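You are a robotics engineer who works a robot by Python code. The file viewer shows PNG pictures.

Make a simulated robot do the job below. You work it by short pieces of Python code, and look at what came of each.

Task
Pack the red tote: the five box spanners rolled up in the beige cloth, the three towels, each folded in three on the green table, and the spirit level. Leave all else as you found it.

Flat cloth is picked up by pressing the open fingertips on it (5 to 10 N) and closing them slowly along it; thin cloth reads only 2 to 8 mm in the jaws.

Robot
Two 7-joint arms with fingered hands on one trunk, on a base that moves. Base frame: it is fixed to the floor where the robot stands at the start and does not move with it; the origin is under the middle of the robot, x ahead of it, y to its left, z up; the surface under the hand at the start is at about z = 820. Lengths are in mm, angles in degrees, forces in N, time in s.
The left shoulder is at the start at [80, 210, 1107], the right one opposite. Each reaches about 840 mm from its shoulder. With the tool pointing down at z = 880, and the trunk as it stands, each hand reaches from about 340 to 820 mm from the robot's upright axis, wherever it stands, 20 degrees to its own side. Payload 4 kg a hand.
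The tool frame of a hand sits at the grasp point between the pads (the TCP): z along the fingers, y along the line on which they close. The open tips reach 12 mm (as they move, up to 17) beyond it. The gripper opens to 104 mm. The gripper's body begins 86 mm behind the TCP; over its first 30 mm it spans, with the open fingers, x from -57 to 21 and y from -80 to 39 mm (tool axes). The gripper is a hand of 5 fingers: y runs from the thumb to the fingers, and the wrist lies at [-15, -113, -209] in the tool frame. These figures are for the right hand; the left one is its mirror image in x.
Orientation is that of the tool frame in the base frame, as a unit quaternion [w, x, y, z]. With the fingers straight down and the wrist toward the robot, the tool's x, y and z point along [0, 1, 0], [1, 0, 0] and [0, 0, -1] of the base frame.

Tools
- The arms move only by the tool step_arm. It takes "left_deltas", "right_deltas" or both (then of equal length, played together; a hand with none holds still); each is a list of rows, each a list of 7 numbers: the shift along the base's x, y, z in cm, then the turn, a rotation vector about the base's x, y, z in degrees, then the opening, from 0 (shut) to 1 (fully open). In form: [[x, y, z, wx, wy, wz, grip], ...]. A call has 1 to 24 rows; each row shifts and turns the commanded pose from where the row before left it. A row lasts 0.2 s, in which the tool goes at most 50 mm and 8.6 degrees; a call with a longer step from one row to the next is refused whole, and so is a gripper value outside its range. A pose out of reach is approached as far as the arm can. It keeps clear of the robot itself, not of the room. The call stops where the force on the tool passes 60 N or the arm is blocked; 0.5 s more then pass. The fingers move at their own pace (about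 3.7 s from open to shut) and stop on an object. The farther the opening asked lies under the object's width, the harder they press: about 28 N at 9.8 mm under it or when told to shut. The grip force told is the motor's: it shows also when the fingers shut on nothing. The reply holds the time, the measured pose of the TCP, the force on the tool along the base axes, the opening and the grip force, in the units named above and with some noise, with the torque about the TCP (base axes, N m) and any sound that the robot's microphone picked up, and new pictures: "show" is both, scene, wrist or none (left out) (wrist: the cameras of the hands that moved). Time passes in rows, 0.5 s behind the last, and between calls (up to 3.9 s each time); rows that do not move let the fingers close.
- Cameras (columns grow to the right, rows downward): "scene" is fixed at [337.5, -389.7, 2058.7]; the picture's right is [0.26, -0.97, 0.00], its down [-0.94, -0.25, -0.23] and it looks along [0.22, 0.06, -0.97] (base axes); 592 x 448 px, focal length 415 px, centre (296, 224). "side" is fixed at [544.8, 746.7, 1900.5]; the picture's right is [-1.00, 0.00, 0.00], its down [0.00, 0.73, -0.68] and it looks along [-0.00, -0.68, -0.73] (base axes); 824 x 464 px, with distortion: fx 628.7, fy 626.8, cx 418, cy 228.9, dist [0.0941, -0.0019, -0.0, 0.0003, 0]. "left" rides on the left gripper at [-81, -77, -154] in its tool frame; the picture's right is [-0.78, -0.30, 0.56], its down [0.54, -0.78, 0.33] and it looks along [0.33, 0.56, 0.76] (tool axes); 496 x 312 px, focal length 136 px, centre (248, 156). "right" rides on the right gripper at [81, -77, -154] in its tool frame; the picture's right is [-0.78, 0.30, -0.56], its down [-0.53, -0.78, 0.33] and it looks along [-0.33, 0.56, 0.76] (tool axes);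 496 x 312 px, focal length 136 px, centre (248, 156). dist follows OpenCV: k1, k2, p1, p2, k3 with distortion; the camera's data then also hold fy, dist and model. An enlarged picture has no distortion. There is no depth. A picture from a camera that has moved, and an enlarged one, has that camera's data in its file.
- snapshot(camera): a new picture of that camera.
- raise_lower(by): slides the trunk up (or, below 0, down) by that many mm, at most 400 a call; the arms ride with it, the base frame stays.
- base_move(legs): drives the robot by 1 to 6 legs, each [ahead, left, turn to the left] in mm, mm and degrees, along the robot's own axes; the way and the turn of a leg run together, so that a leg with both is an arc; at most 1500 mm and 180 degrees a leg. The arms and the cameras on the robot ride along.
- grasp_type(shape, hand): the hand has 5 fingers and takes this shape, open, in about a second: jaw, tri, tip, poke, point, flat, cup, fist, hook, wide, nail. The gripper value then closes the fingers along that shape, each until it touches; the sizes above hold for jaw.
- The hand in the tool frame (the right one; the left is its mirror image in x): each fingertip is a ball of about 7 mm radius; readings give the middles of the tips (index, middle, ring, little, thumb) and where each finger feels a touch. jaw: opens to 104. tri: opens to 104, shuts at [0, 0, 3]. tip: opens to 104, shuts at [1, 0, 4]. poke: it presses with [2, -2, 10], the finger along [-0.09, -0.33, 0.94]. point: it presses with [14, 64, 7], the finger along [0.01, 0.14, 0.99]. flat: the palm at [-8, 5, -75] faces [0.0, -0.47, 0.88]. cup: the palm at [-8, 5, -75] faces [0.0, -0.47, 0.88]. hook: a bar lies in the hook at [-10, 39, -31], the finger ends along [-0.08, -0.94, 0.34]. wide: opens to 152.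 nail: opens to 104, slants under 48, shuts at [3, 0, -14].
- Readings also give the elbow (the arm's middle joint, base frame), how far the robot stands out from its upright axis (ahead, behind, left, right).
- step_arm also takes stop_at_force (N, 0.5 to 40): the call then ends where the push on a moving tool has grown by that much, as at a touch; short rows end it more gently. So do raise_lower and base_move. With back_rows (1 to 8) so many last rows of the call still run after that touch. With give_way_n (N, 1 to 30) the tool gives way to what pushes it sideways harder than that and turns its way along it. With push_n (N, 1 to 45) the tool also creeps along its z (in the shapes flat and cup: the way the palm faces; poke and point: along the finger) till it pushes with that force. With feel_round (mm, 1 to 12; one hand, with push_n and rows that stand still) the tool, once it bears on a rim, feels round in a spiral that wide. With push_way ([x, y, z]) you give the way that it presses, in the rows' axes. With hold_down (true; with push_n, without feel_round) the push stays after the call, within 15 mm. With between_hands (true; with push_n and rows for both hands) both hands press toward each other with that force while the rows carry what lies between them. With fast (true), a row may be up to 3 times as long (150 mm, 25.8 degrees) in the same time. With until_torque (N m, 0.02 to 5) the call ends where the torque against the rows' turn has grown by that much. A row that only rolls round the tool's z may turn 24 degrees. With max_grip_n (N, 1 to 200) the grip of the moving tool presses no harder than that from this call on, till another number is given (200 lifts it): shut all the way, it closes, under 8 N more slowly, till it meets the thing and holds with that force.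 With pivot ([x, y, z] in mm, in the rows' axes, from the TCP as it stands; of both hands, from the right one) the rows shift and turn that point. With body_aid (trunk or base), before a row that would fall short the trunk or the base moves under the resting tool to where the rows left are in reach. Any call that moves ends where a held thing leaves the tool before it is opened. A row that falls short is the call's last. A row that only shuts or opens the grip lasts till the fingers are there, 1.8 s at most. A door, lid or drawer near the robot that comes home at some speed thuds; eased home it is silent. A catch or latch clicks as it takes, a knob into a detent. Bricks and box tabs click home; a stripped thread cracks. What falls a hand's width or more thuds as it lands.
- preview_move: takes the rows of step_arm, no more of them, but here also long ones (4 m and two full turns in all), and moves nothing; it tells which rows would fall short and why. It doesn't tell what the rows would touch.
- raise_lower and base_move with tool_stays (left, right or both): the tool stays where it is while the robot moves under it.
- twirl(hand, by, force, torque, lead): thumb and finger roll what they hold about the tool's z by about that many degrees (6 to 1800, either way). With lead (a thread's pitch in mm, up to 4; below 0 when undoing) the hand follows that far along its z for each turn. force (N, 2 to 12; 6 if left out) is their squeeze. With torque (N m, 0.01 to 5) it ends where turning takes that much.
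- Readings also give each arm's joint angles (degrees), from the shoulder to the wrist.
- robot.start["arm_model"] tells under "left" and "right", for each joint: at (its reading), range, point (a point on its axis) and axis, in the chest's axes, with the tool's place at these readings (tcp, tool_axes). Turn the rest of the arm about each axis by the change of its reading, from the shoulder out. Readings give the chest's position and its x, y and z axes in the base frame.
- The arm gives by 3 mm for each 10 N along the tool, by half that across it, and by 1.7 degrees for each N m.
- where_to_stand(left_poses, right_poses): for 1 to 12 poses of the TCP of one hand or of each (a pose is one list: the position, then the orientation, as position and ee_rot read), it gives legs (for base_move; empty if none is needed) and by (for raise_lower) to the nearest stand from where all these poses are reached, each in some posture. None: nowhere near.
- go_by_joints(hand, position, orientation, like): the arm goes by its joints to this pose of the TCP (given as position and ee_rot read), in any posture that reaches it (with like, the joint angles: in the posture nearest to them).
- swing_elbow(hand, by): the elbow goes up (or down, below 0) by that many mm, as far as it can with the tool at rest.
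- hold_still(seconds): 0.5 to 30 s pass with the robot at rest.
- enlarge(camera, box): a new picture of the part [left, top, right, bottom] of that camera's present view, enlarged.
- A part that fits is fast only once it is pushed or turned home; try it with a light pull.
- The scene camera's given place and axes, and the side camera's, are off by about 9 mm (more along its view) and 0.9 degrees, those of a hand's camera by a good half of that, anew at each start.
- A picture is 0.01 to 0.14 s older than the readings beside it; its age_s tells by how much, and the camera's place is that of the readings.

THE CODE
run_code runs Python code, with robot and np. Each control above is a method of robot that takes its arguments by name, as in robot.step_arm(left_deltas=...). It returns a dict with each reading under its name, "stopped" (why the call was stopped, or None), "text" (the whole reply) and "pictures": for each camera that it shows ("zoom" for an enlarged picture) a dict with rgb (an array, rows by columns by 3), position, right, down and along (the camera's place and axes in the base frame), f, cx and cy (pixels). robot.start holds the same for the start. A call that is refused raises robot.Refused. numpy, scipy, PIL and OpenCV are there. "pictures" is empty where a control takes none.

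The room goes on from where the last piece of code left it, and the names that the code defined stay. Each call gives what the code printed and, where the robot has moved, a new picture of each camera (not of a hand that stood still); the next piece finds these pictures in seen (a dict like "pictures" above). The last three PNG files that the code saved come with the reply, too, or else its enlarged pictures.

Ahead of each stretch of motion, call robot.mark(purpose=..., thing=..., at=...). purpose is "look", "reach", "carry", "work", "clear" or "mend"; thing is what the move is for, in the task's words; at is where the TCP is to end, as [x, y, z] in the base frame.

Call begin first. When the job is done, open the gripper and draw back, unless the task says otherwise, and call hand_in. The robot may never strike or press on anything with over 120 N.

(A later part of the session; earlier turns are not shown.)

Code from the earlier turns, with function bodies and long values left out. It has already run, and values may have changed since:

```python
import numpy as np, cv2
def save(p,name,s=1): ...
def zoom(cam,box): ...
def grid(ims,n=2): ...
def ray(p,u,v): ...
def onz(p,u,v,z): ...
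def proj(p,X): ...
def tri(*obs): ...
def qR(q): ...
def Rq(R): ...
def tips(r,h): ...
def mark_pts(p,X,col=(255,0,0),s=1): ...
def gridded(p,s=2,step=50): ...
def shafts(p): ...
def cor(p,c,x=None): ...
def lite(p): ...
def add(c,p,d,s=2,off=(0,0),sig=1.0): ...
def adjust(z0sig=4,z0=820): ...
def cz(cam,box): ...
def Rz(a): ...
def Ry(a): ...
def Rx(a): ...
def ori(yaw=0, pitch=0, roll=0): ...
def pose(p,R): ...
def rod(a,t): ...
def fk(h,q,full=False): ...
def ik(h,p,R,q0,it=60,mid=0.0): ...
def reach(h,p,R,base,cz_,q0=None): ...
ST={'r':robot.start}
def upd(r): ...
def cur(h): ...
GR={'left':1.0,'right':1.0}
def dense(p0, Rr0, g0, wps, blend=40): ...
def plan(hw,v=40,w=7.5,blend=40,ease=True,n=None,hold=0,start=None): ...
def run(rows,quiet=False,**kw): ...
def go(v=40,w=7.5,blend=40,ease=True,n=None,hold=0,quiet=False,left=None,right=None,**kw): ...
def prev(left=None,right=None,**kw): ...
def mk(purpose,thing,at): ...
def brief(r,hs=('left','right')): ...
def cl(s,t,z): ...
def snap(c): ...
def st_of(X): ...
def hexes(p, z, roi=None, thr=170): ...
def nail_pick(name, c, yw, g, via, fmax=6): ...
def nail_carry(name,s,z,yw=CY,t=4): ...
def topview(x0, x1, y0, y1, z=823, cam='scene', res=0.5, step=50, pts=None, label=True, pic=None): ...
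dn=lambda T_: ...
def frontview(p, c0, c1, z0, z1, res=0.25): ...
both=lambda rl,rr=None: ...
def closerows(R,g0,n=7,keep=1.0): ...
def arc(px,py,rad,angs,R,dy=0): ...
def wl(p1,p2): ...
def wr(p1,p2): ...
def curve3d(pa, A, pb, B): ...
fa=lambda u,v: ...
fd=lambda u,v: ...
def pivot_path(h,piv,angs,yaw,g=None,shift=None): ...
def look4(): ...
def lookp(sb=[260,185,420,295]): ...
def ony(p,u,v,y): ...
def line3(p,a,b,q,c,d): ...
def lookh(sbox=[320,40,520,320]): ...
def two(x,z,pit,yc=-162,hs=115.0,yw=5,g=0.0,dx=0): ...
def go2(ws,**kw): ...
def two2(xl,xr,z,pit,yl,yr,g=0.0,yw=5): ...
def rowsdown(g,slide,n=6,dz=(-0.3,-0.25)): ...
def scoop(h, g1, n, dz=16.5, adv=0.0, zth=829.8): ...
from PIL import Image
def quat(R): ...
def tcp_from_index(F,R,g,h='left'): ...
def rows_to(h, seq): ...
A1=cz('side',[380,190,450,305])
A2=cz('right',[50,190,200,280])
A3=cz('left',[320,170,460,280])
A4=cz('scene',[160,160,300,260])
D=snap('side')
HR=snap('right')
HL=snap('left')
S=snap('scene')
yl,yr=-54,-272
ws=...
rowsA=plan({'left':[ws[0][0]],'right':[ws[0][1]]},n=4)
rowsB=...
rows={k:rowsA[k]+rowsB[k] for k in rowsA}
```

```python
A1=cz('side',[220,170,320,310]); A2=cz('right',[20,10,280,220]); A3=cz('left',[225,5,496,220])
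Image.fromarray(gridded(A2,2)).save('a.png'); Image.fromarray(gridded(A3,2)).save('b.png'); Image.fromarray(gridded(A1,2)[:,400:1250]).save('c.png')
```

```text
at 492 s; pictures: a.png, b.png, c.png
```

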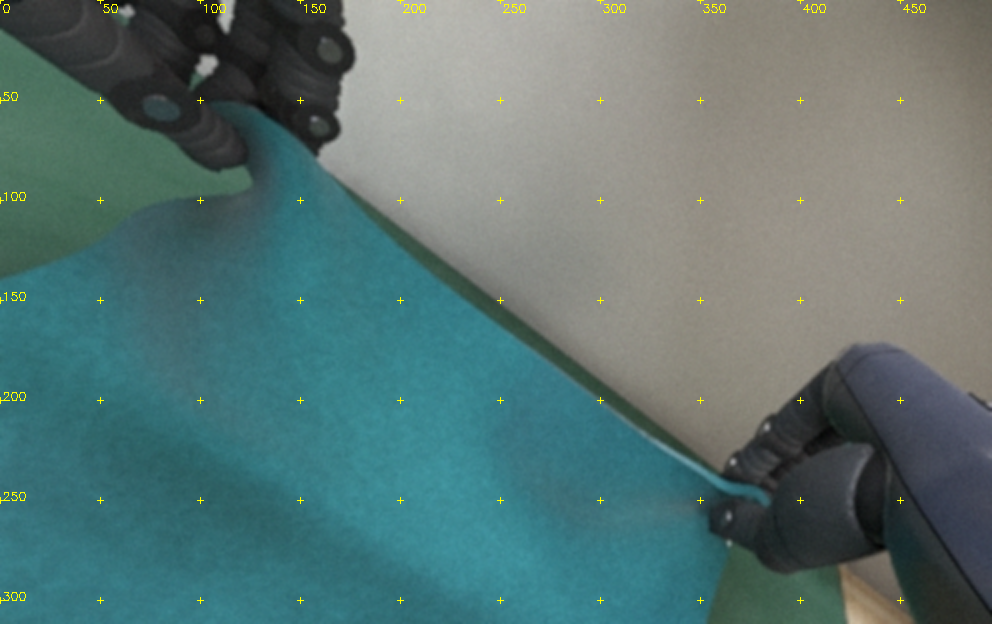

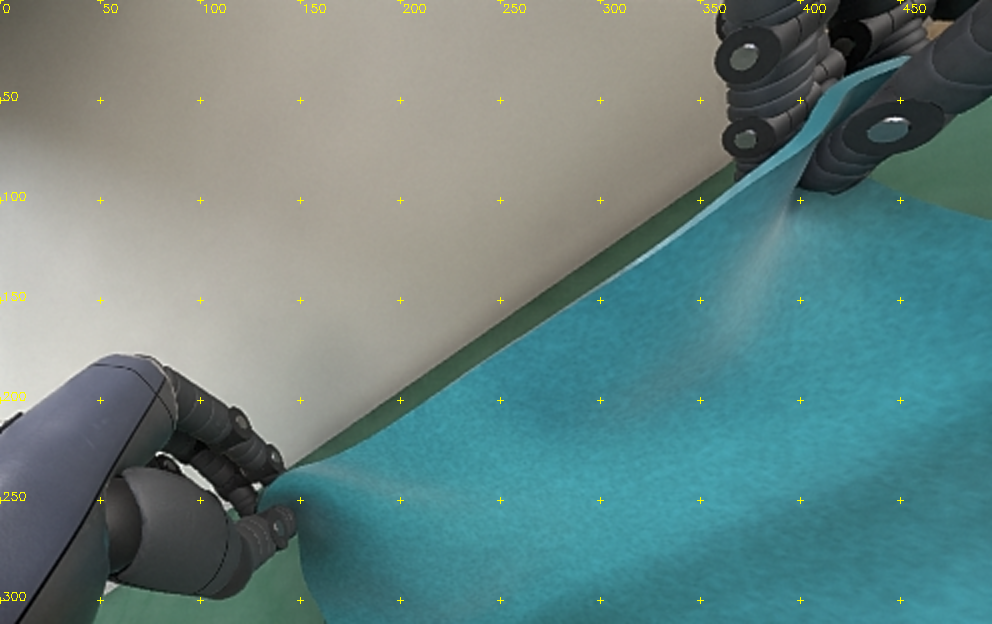

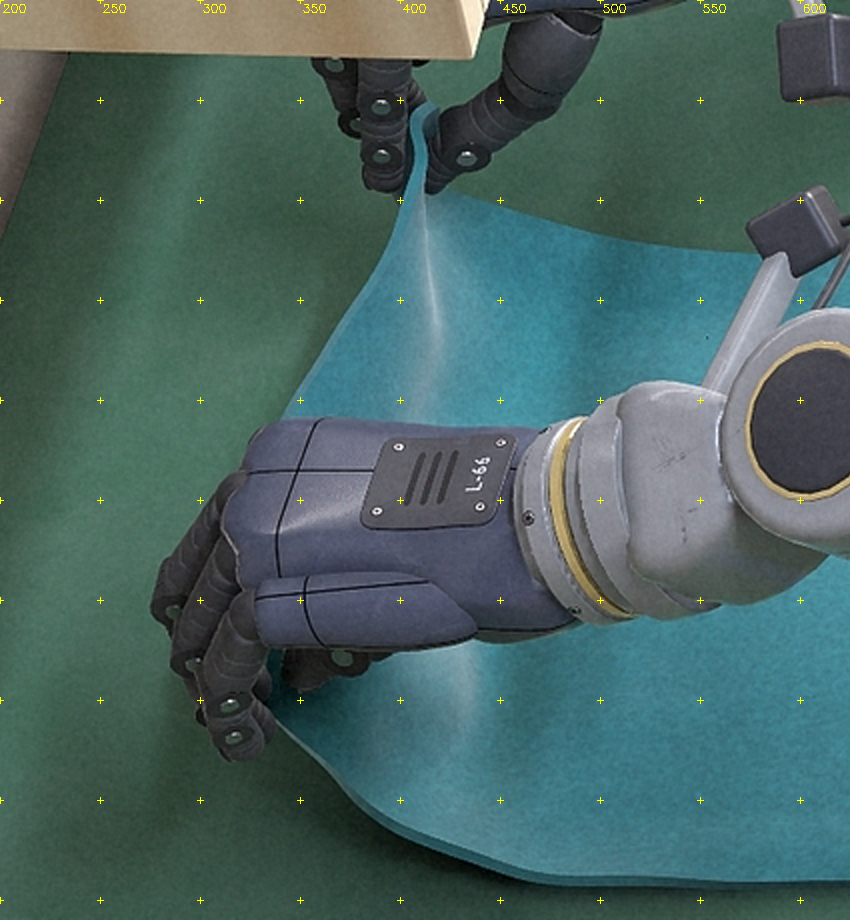

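```python
print('tip',tri((A3,455,29),(A1,417,51)))
H=curve3d(A1,[(409,70),(403,100),(395,125),(375,160),(358,183),(343,208)],A3,[(455,29),(420,45),(400,70),(365,95),(320,128),(250,170),(200,208),(170,226),(145,235)])
print(H)
H2=curve3d(A2,[(130,55),(150,70),(175,100),(200,124),(225,145),(250,164),(300,200),(340,228)],A3,[(455,29),(420,45),(400,70),(365,95),(320,128),(250,170),(200,208),(170,226),(145,235),(130,245)])
print([x[0] for x in H2])
print(onz(A1,600,441,823),onz(A1,500,441,823),onz(A1,560,127,826))
print(tips(ST['r'],'left').round(),tips(ST['r'],'right').round())
```

```text
tip (array([ 875.2, -288.5,  924.6]), [0.0, 0.0])
[(array([ 877.6, -269.6,  924.8]), [0.0, 0.0]), (array([ 878.5, -244.9,  920.6]), [0.1, 0.1]), (array([ 880.9, -224.1,  918. ]), [0.0, 0.0]), (array([ 890. , -195.1,  914.5]), [0.1, 0.1]), (array([ 899. , -178.4,  910.4]), [0.0, 0.0]), (array([ 907.3, -162.4,  904.2]), [0.3, 0.3])]
[array([ 814.4, -128. ,  964.9]), array([ 816.7, -132.6,  963.7]), array([ 872.1, -101.4,  927.8]), array([916.6, -91.2, 898.1]), array([984. , -82.1, 854.1]), array([1008.3, -107.6,  836.8]), array([1026.2, -189.8,  826.1]), array([ 895.5, -241.5,  908.2])]
[736.14702208 -34.78333901 823.        ] [799.99783452 -34.81798715 823.        ] [ 791.5614232 -312.0574896  826.       ]
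[[895. -62. 917.]
 [894. -43. 915.]
 [889. -26. 915.]
 [887. -12. 929.]
 [880. -55. 911.]] [[ 889. -268.  913.]
 [ 889. -282.  912.]
 [ 886. -300.  914.]
 [ 885. -315.  926.]
 [ 878. -273.  907.]]
at 492 s; pictures: none, as the robot has not moved
```

```python
ws=[two2(830,830,925,30,-53,-282),two2(765,765,905,34,-52,-291),two2(716,718,868,37,-51,-293),two2(699,702,846,38,-51,-293)]
mk('work','teal towel',(702,-293,846))
r=go2(ws,v=24,blend=30)
Image.fromarray(topview(500,900,-350,20,res=0.5)).save('a.png'); lookh([280,170,470,330])
```

```text
t 494.1 stopped: None
  left [697.8, -51.3, 846.2] ypr [-4.9, 37.9, -0.2] F [-1.3, -1.1, 0.1] open 3.0 gf 19.7 elbow [262.0, 190.0, 957.0] q [50, 34, -96, 87, -39, -37, 80]
  right [702.3, -292.7, 846.1] ypr [4.9, 38.2, 0.0] F [0.6, 1.0, 0.5] open 0.0 gf 20.5 elbow [260.0, -527.0, 959.0] q [55, 35, -97, 87, -39, -35, 80]
   > left joints allow a turn about the tool's z of: [320.0, -260.0]
   > right joints allow a turn about the tool's z of: [260.0, -320.0]
at 495 s; pictures: scene, right, left, side, a.png, b.png
```

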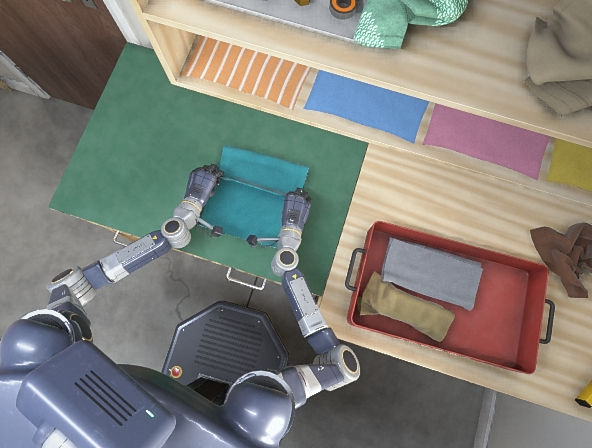

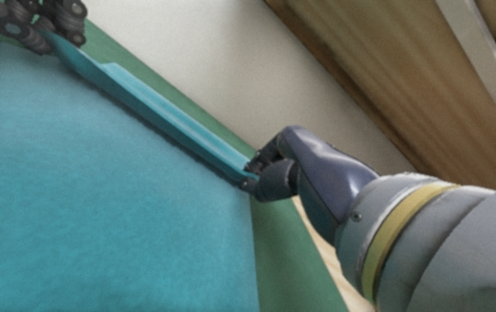

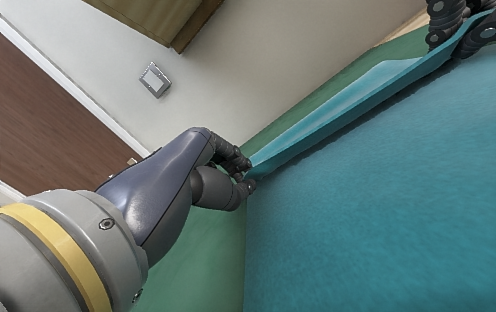

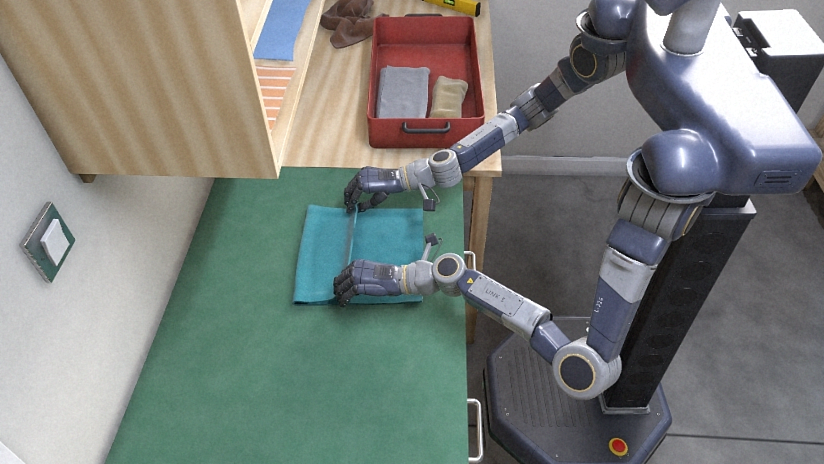

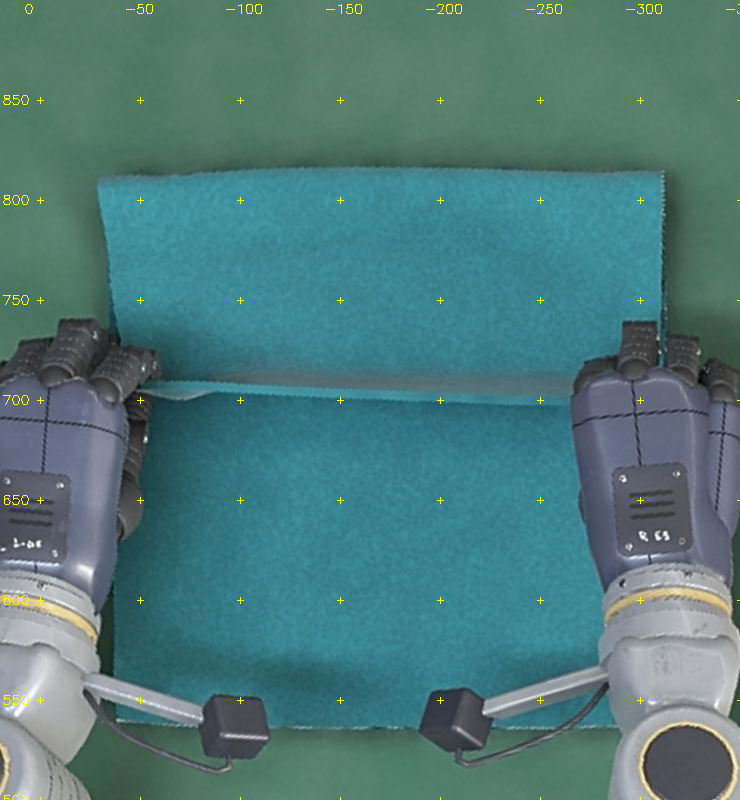

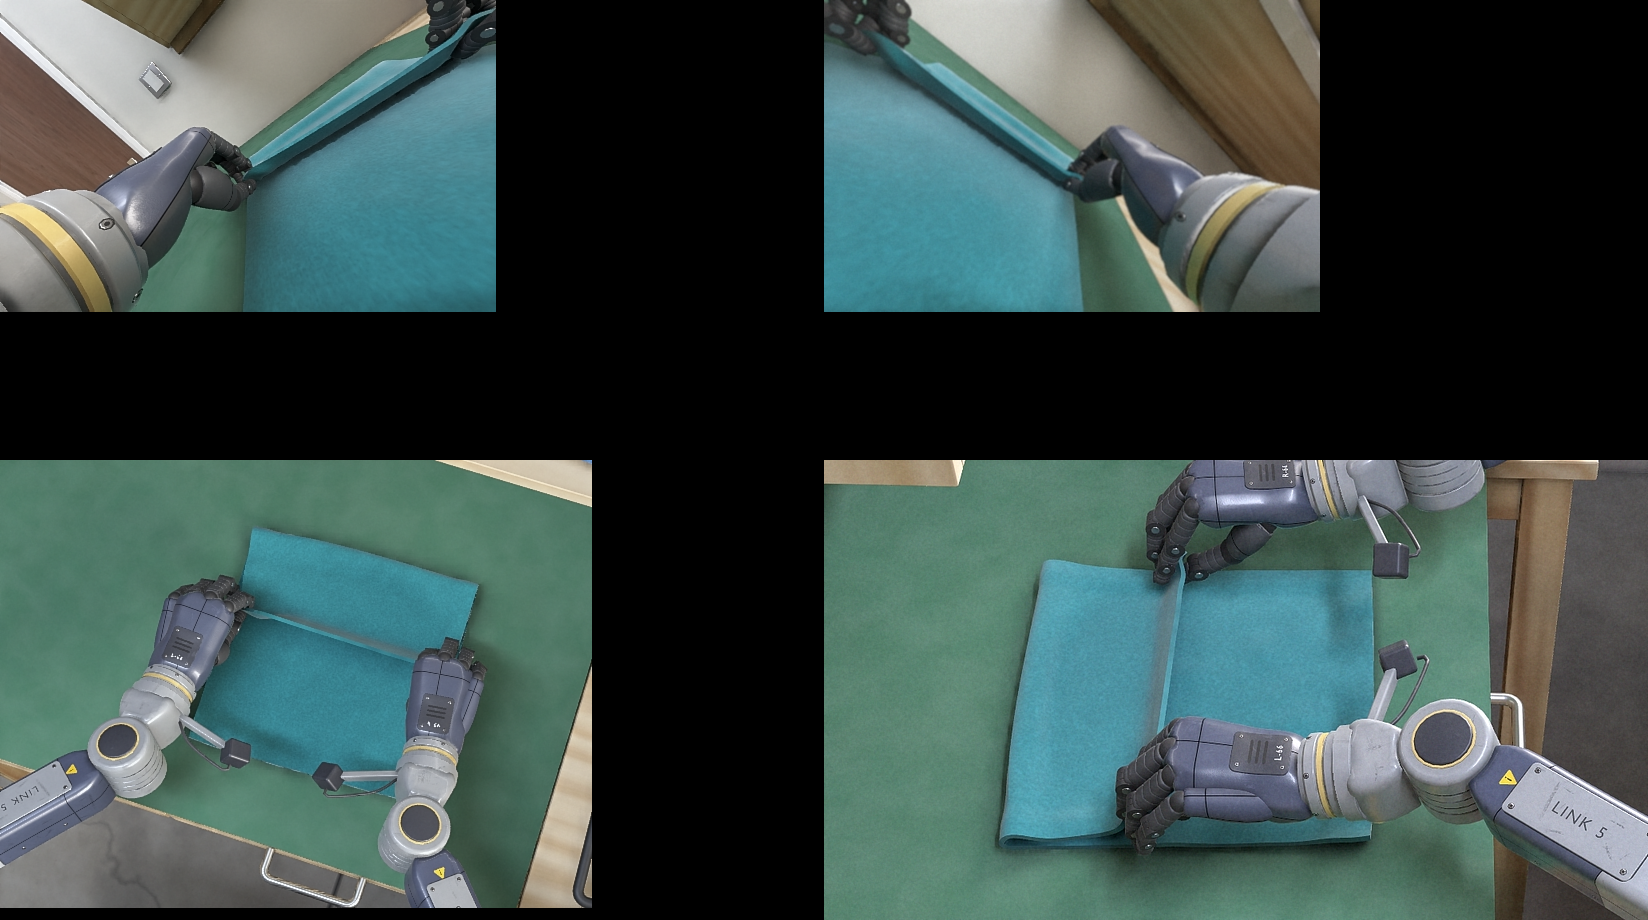

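```python
def rel_rows(h,y,x0):
    sg=-5 if h=='left' else 5
    return [(np.array([x0-dx,y,846+dz]),ori(sg,p,0),g) for dx,dz,p,g in ((0,2,38,.06),(1,5,38,.12),(3,9,38,.18),(6,14,37,.24),(12,21,35,.30),(24,30,32,.35))]
yl2,yr2=-68,-285
sl=rel_rows('left',-51,698); sr=rel_rows('right',-293,702)
ra={'left_deltas':rows_to('left',sl),'right_deltas':rows_to('right',sr)}
GR['left']=GR['right']=0.35
ws=[two2(615,612,890,20,-62,-288,0.45),two2(566,562,868,11,yl2,yr2,0.5),two2(562,558,848,9,yl2,yr2,0.5)]
rb=plan({'left':[w[0] for w in ws],'right':[w[1] for w in ws]},v=28,blend=25,start={'left':sl[-1][:2],'right':sr[-1][:2]})
mk('clear','teal towel',(678,-293,876)); 
rows={k:ra[k]+rb[k] for k in ra}
print(robot.preview_move(**rows)['text'])
mk('reach','teal towel',(558,yr2,848))
r=run(rows)
Image.fromarray(topview(500,900,-350,20,res=0.5)).save('a.png'); lookp([280,170,470,330])
```

```text
every row is in reach
left fingertips at the last pose, as now bent (base frame): [[572.0, -76.0, 845.0], [571.0, -56.0, 846.0], [567.0, -40.0, 847.0], [569.0, -26.0, 860.0], [557.0, -68.0, 846.0]]
right fingertips at the last pose, as now bent (base frame): [[562.0, -281.0, 845.0], [561.0, -296.0, 844.0], [560.0, -313.0, 848.0], [562.0, -327.0, 860.0], [549.0, -286.0, 844.0]]
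t 498.3 stopped: None
  left [562.4, -67.7, 847.6] ypr [-5.0, 8.9, 0.1] F [-1.0, -1.1, 0.3] open 50.8 gf 0.1 elbow [280.0, 222.0, 987.0] q [52, 43, -102, 110, 3, -71, 59]
  right [557.1, -284.9, 848.1] ypr [4.9, 8.9, 0.1] F [1.3, 0.9, -0.8] open 51.5 gf 0.0 elbow [271.0, -576.0, 1002.0] q [61, 46, -108, 114, 4, -68, 61]
   > left joints allow a turn about the tool's z of: [50.0, -70.0]
   > right joints allow a turn about the tool's z of: [70.0, -60.0]
at 498 s; pictures: scene, right, left, side, a.png, c.png
```

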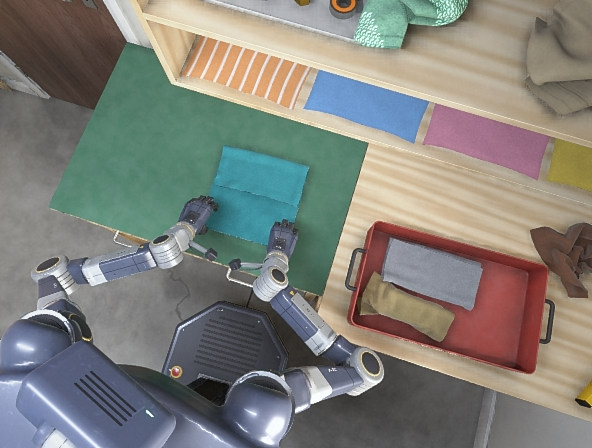

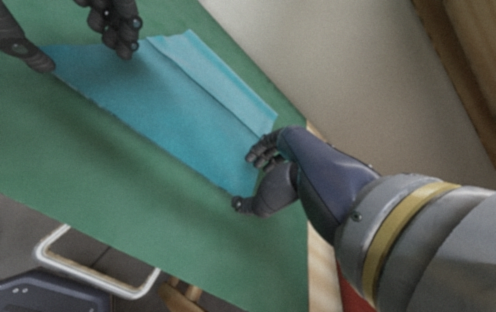

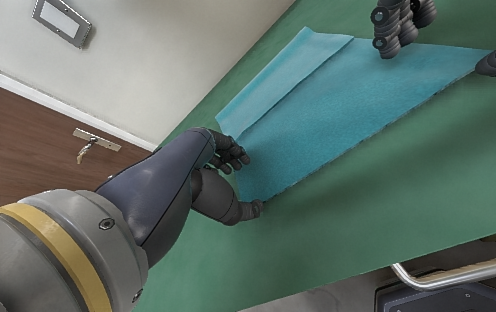

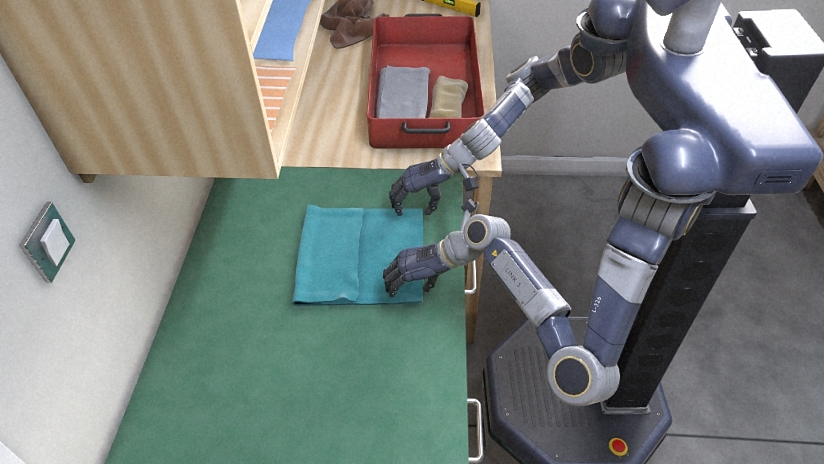

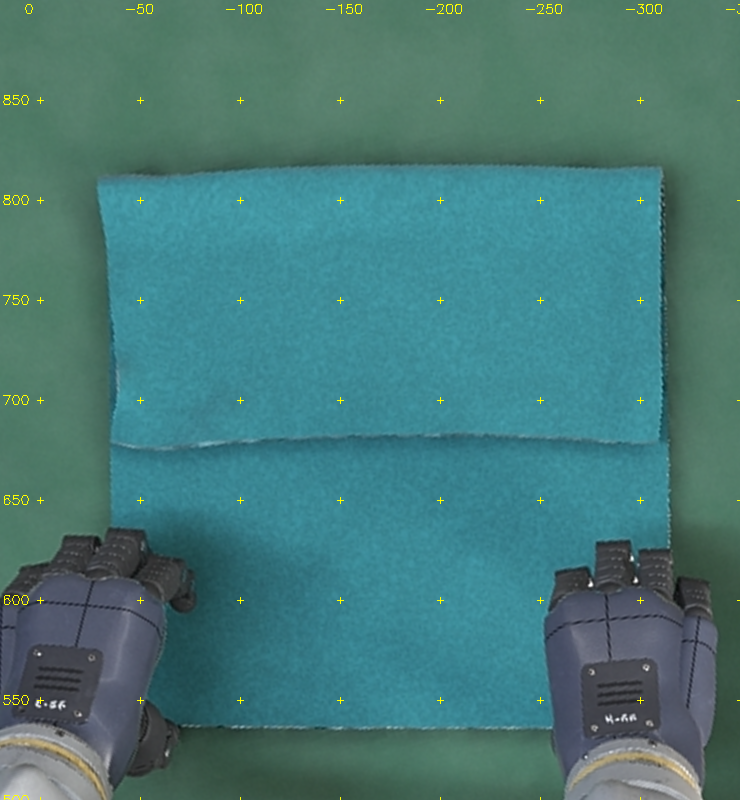

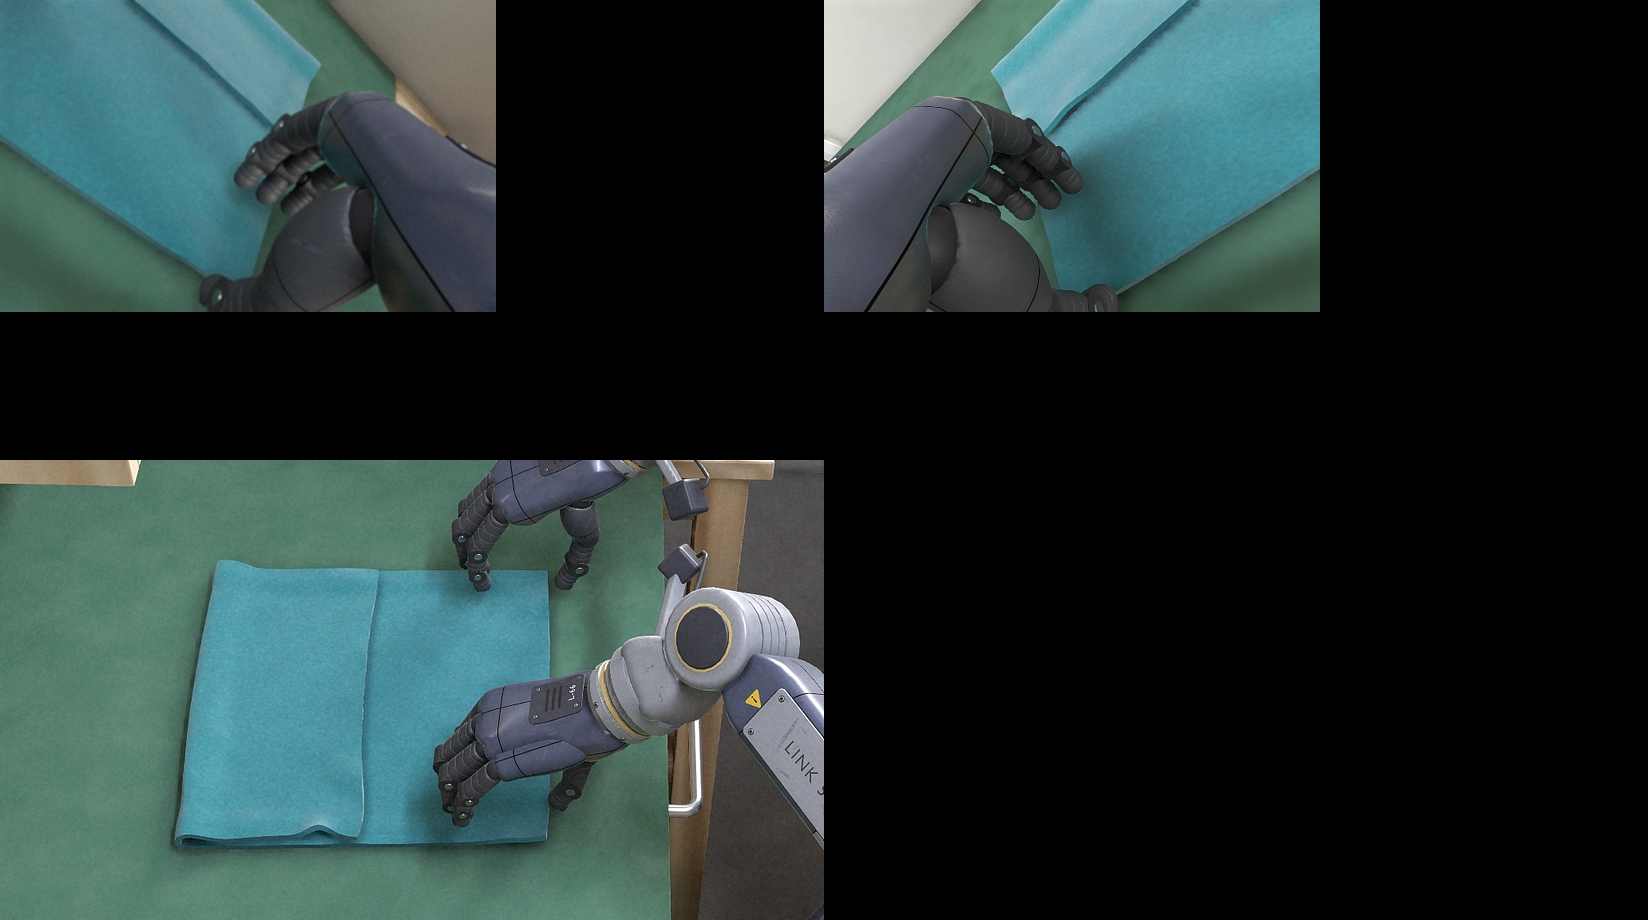

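```python
mk('reach','teal towel',(582,yr2,837))
rw=rowsdown(0.5,24,dz=(-0.55,-0.5))
r=run({'left_deltas':rw,'right_deltas':rw},push_n=3)
print(tips(r,'left').round(),tips(r,'right').round())
lookp([340,190,470,320])
```

```text
t 500.6 stopped: None
  left [586.0, -67.7, 837.4] ypr [-4.9, 8.8, 0.1] F [-2.2, 0.0, 1.6] open 50.6 gf 0.2 elbow [290.0, 216.0, 987.0] q [49, 43, -99, 105, 5, -68, 58]
  right [582.0, -285.8, 838.2] ypr [4.9, 8.9, 0.0] F [-0.5, 0.3, -0.6] open 50.0 gf 0.1 elbow [282.0, -569.0, 1002.0] q [57, 46, -104, 108, 6, -65, 59]
   > left_touch: [-, -, -, -, [-3.6, -36.9, 12.2]]
   > left joints allow a turn about the tool's z of: [50.0, -80.0]
   > right joints allow a turn about the tool's z of: [70.0, -50.0]
[[619. -77. 838.]
 [620. -60. 838.]
 [622. -42. 843.]
 [622. -28. 855.]
 [554. -66. 829.]] [[ 614. -277.  839.]
 [ 616. -294.  839.]
 [ 617. -311.  843.]
 [ 619. -325.  856.]
 [ 552. -288.  830.]]
at 501 s; pictures: scene, right, left, side, c.png
```

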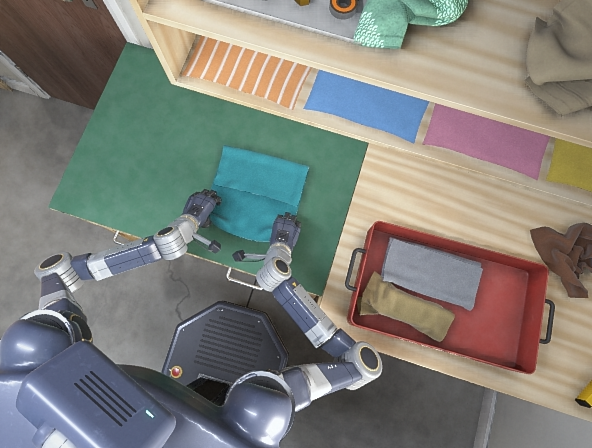

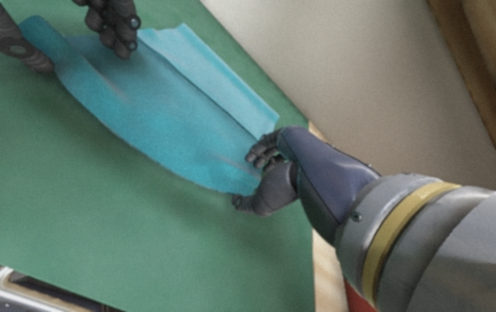

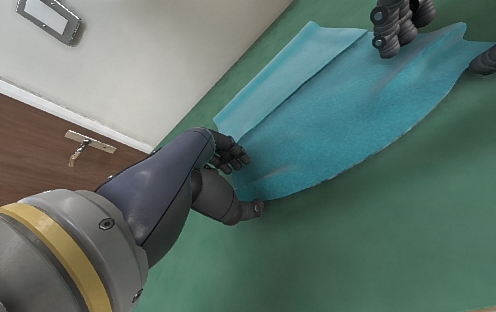

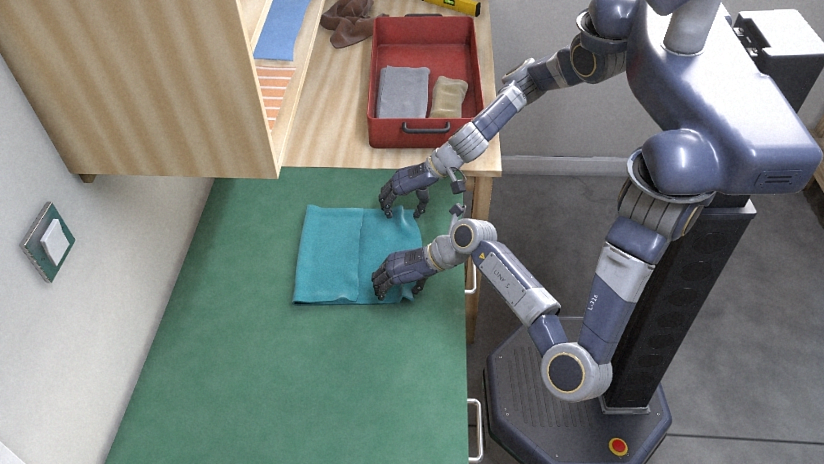

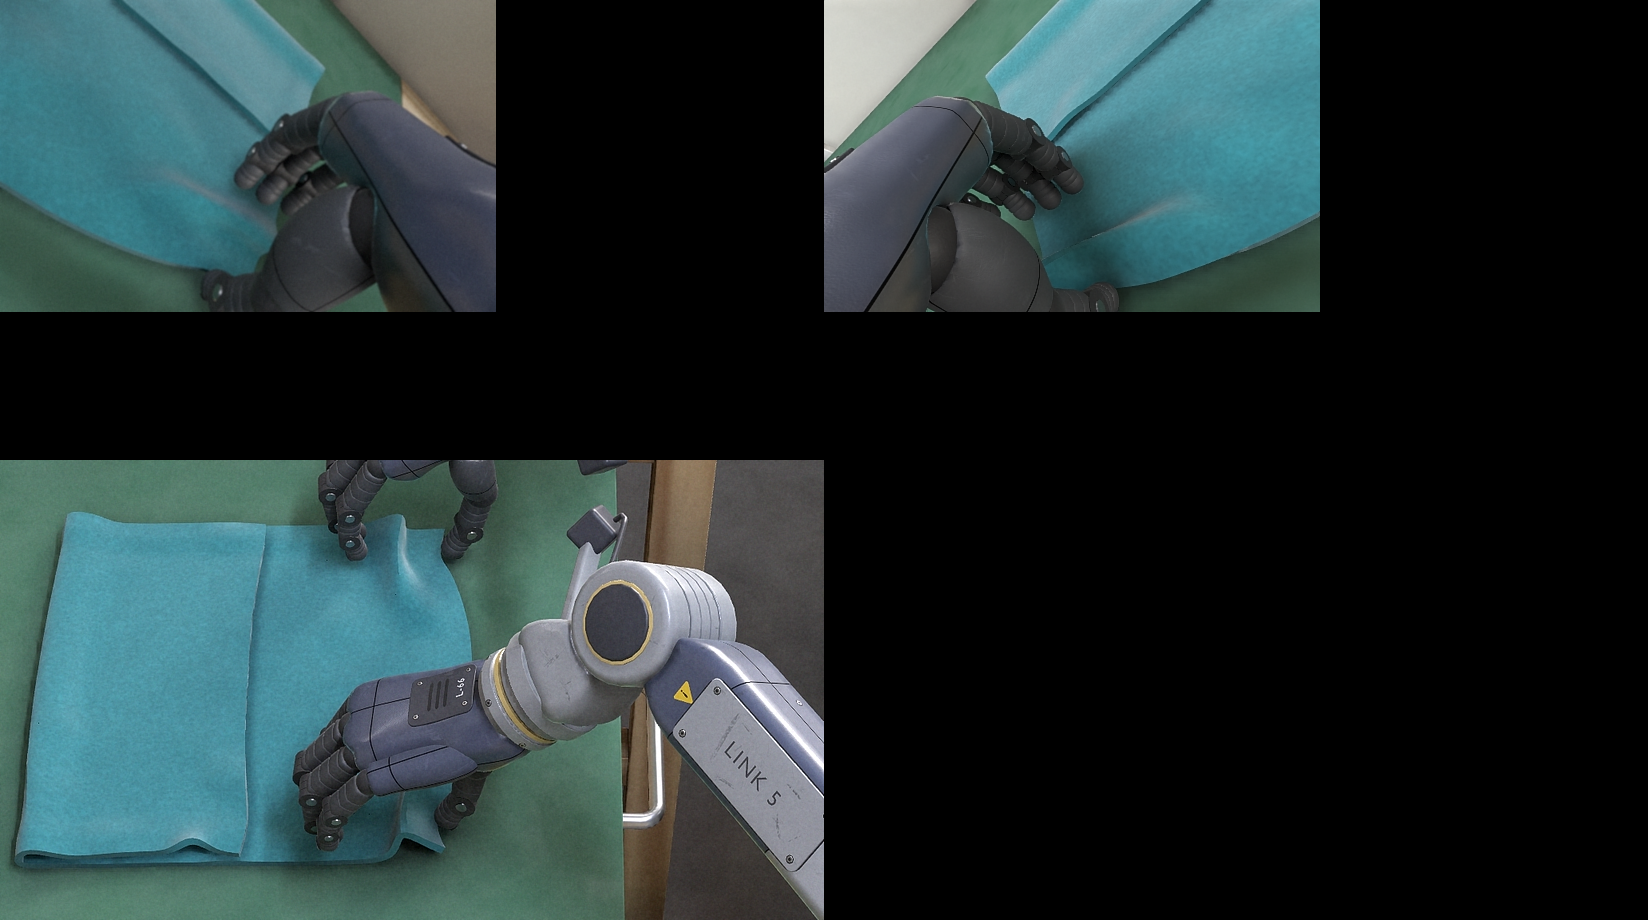

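```python
rw=[[0,0,-0.04,0,0,0,float(g)] for g in np.linspace(0.5,0,9)[1:]]+[[0,0,0,0,0,0,0]]
r=run({'left_deltas':rw,'right_deltas':rw},max_grip_n=20)
lookp([340,190,470,320])
```

```text
t 503.9 stopped: None
  left [585.8, -67.7, 833.9] ypr [-5.0, 9.0, 0.1] F [0.0, -0.9, 0.5] open 11.0 gf 20.3 elbow [288.0, 216.0, 986.0] q [50, 42, -100, 105, 4, -67, 58]
  right [581.5, -285.2, 834.9] ypr [4.9, 8.9, 0.1] F [0.3, 0.7, 0.7] open 12.4 gf 20.0 elbow [281.0, -568.0, 1000.0] q [58, 46, -105, 108, 6, -65, 59]
   > left joints allow a turn about the tool's z of: [50.0, -80.0]
   > right joints allow a turn about the tool's z of: [80.0, -50.0]
at 504 s; pictures: scene, right, left, side, c.png
```

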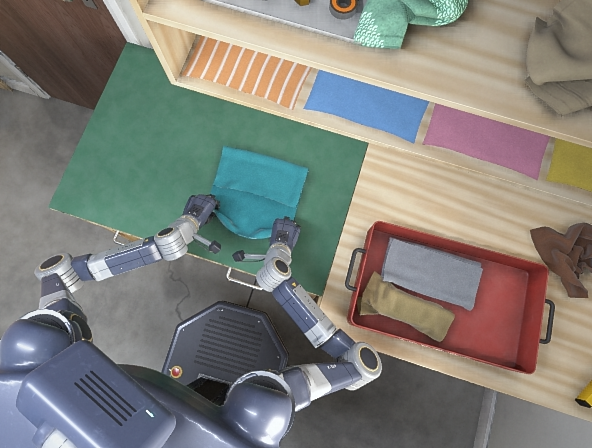

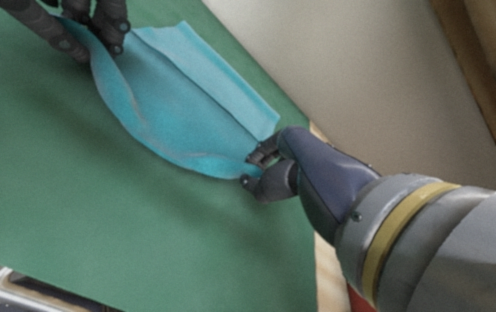

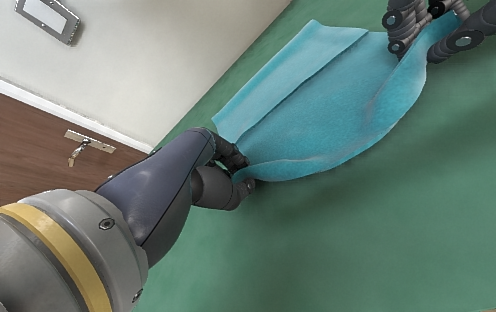

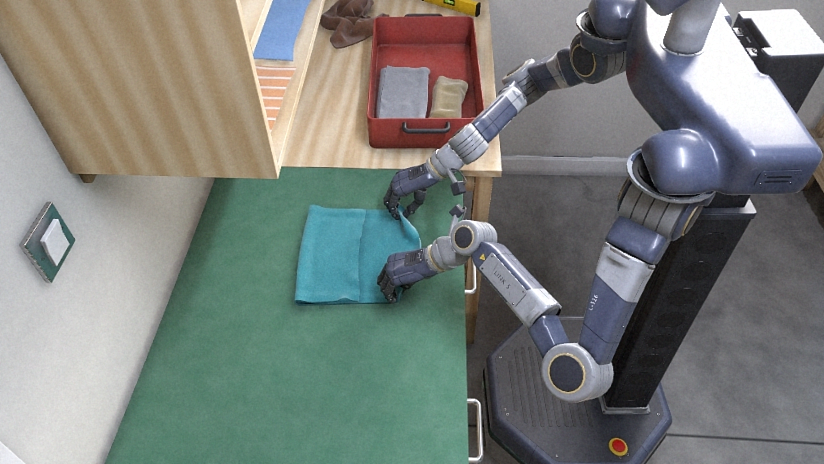

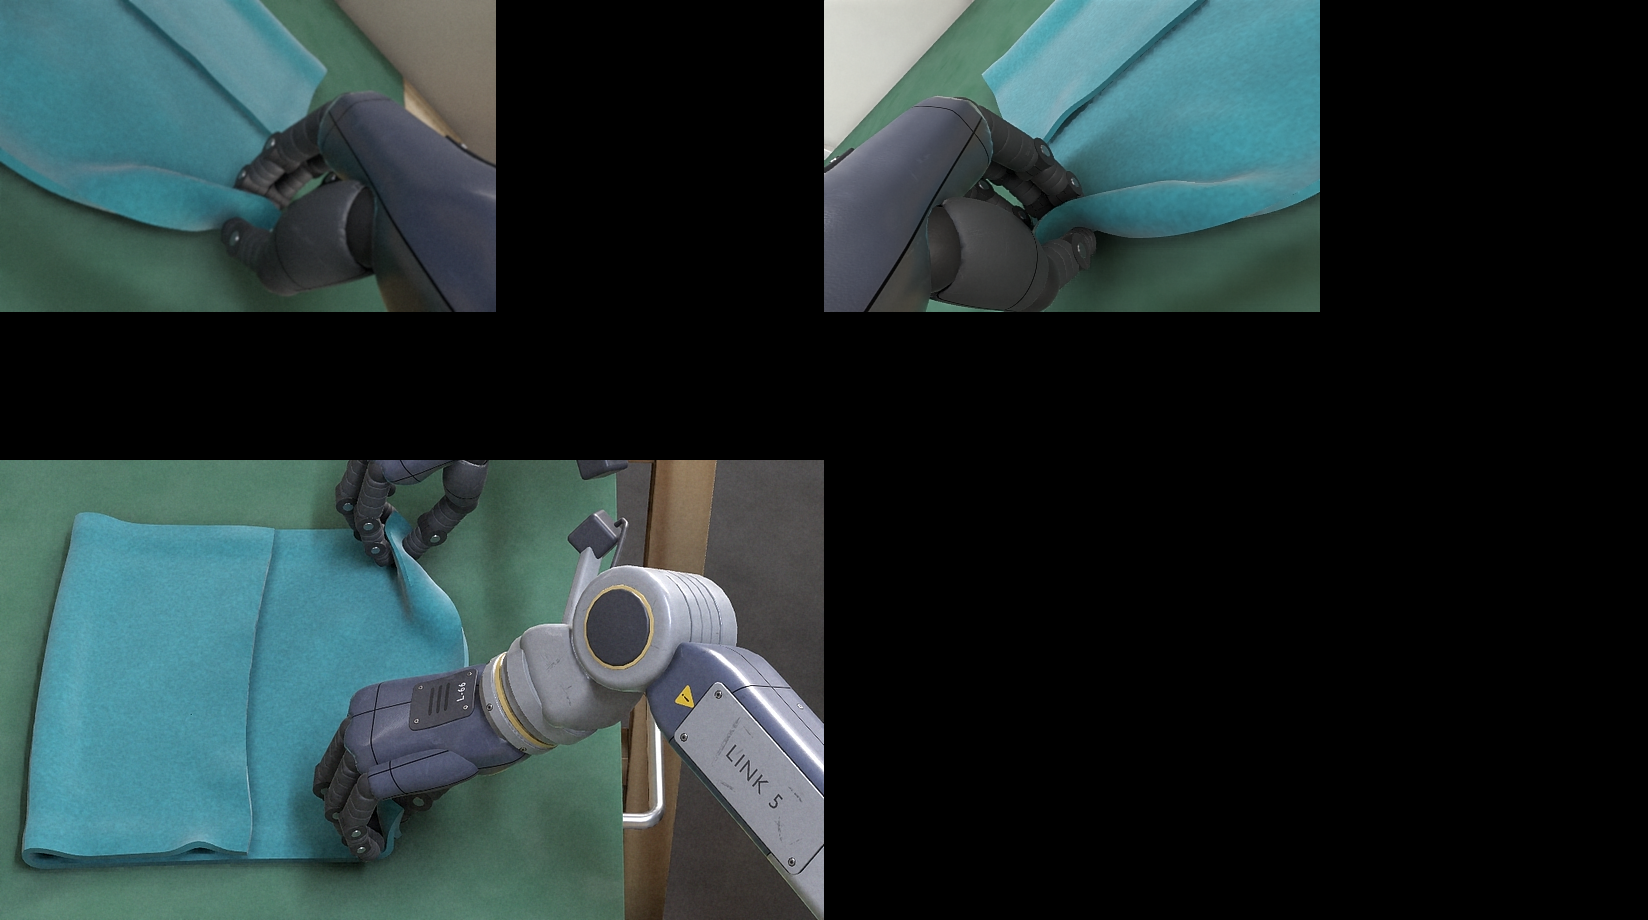

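```python
ws=[two2(594,591,868,7,yl2,yr2),two2(630,628,902,2,yl2+1,yr2),two2(697,697,899,-10,yl2+2,yr2),two2(736,738,867,-22,yl2+2,yr2)]
go2(ws,pv=True,v=22,blend=30)
mk('work','teal towel',(738,yr2,867))
r=go2(ws,v=22,blend=30)
Image.fromarray(topview(600,900,-350,20,res=0.5)).save('a.png'); lookp([280,180,410,320])
```

```text
7 rows: every row is in reach
left fingertips at the last pose, as now bent (base frame): [[746.0, -73.0, 858.0], [749.0, -56.0, 860.0], [747.0, -39.0, 863.0], [755.0, -25.0, 874.0], [734.0, -67.0, 868.0]]
right fingertips at the last pose, as now bent (base frame): [[750.0, -278.0, 857.0], [751.0, -295.0, 859.0], [751.0, -312.0, 863.0], [758.0, -325.0, 873.0], [736.0, -283.0, 868.0]]
t 506.8 stopped: None
  left [737.3, -66.6, 866.7] ypr [-5.3, -21.7, -0.3] F [-1.4, -0.7, -0.8] open 8.4 gf 19.8 elbow [447.0, 105.0, 1100.0] q [8, 71, -67, 39, 54, -75, 23]
  right [738.5, -284.9, 867.2] ypr [5.1, -22.3, 0.1] F [-0.1, -0.4, -0.1] open 9.7 gf 19.8 elbow [450.0, -453.0, 1106.0] q [13, 72, -71, 42, 59, -74, 22]
   > left joints allow a turn about the tool's z of: [40.0, -50.0]
   > right joints allow a turn about the tool's z of: [50.0, -40.0]
at 507 s; pictures: scene, right, left, side, a.png, c.png
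```

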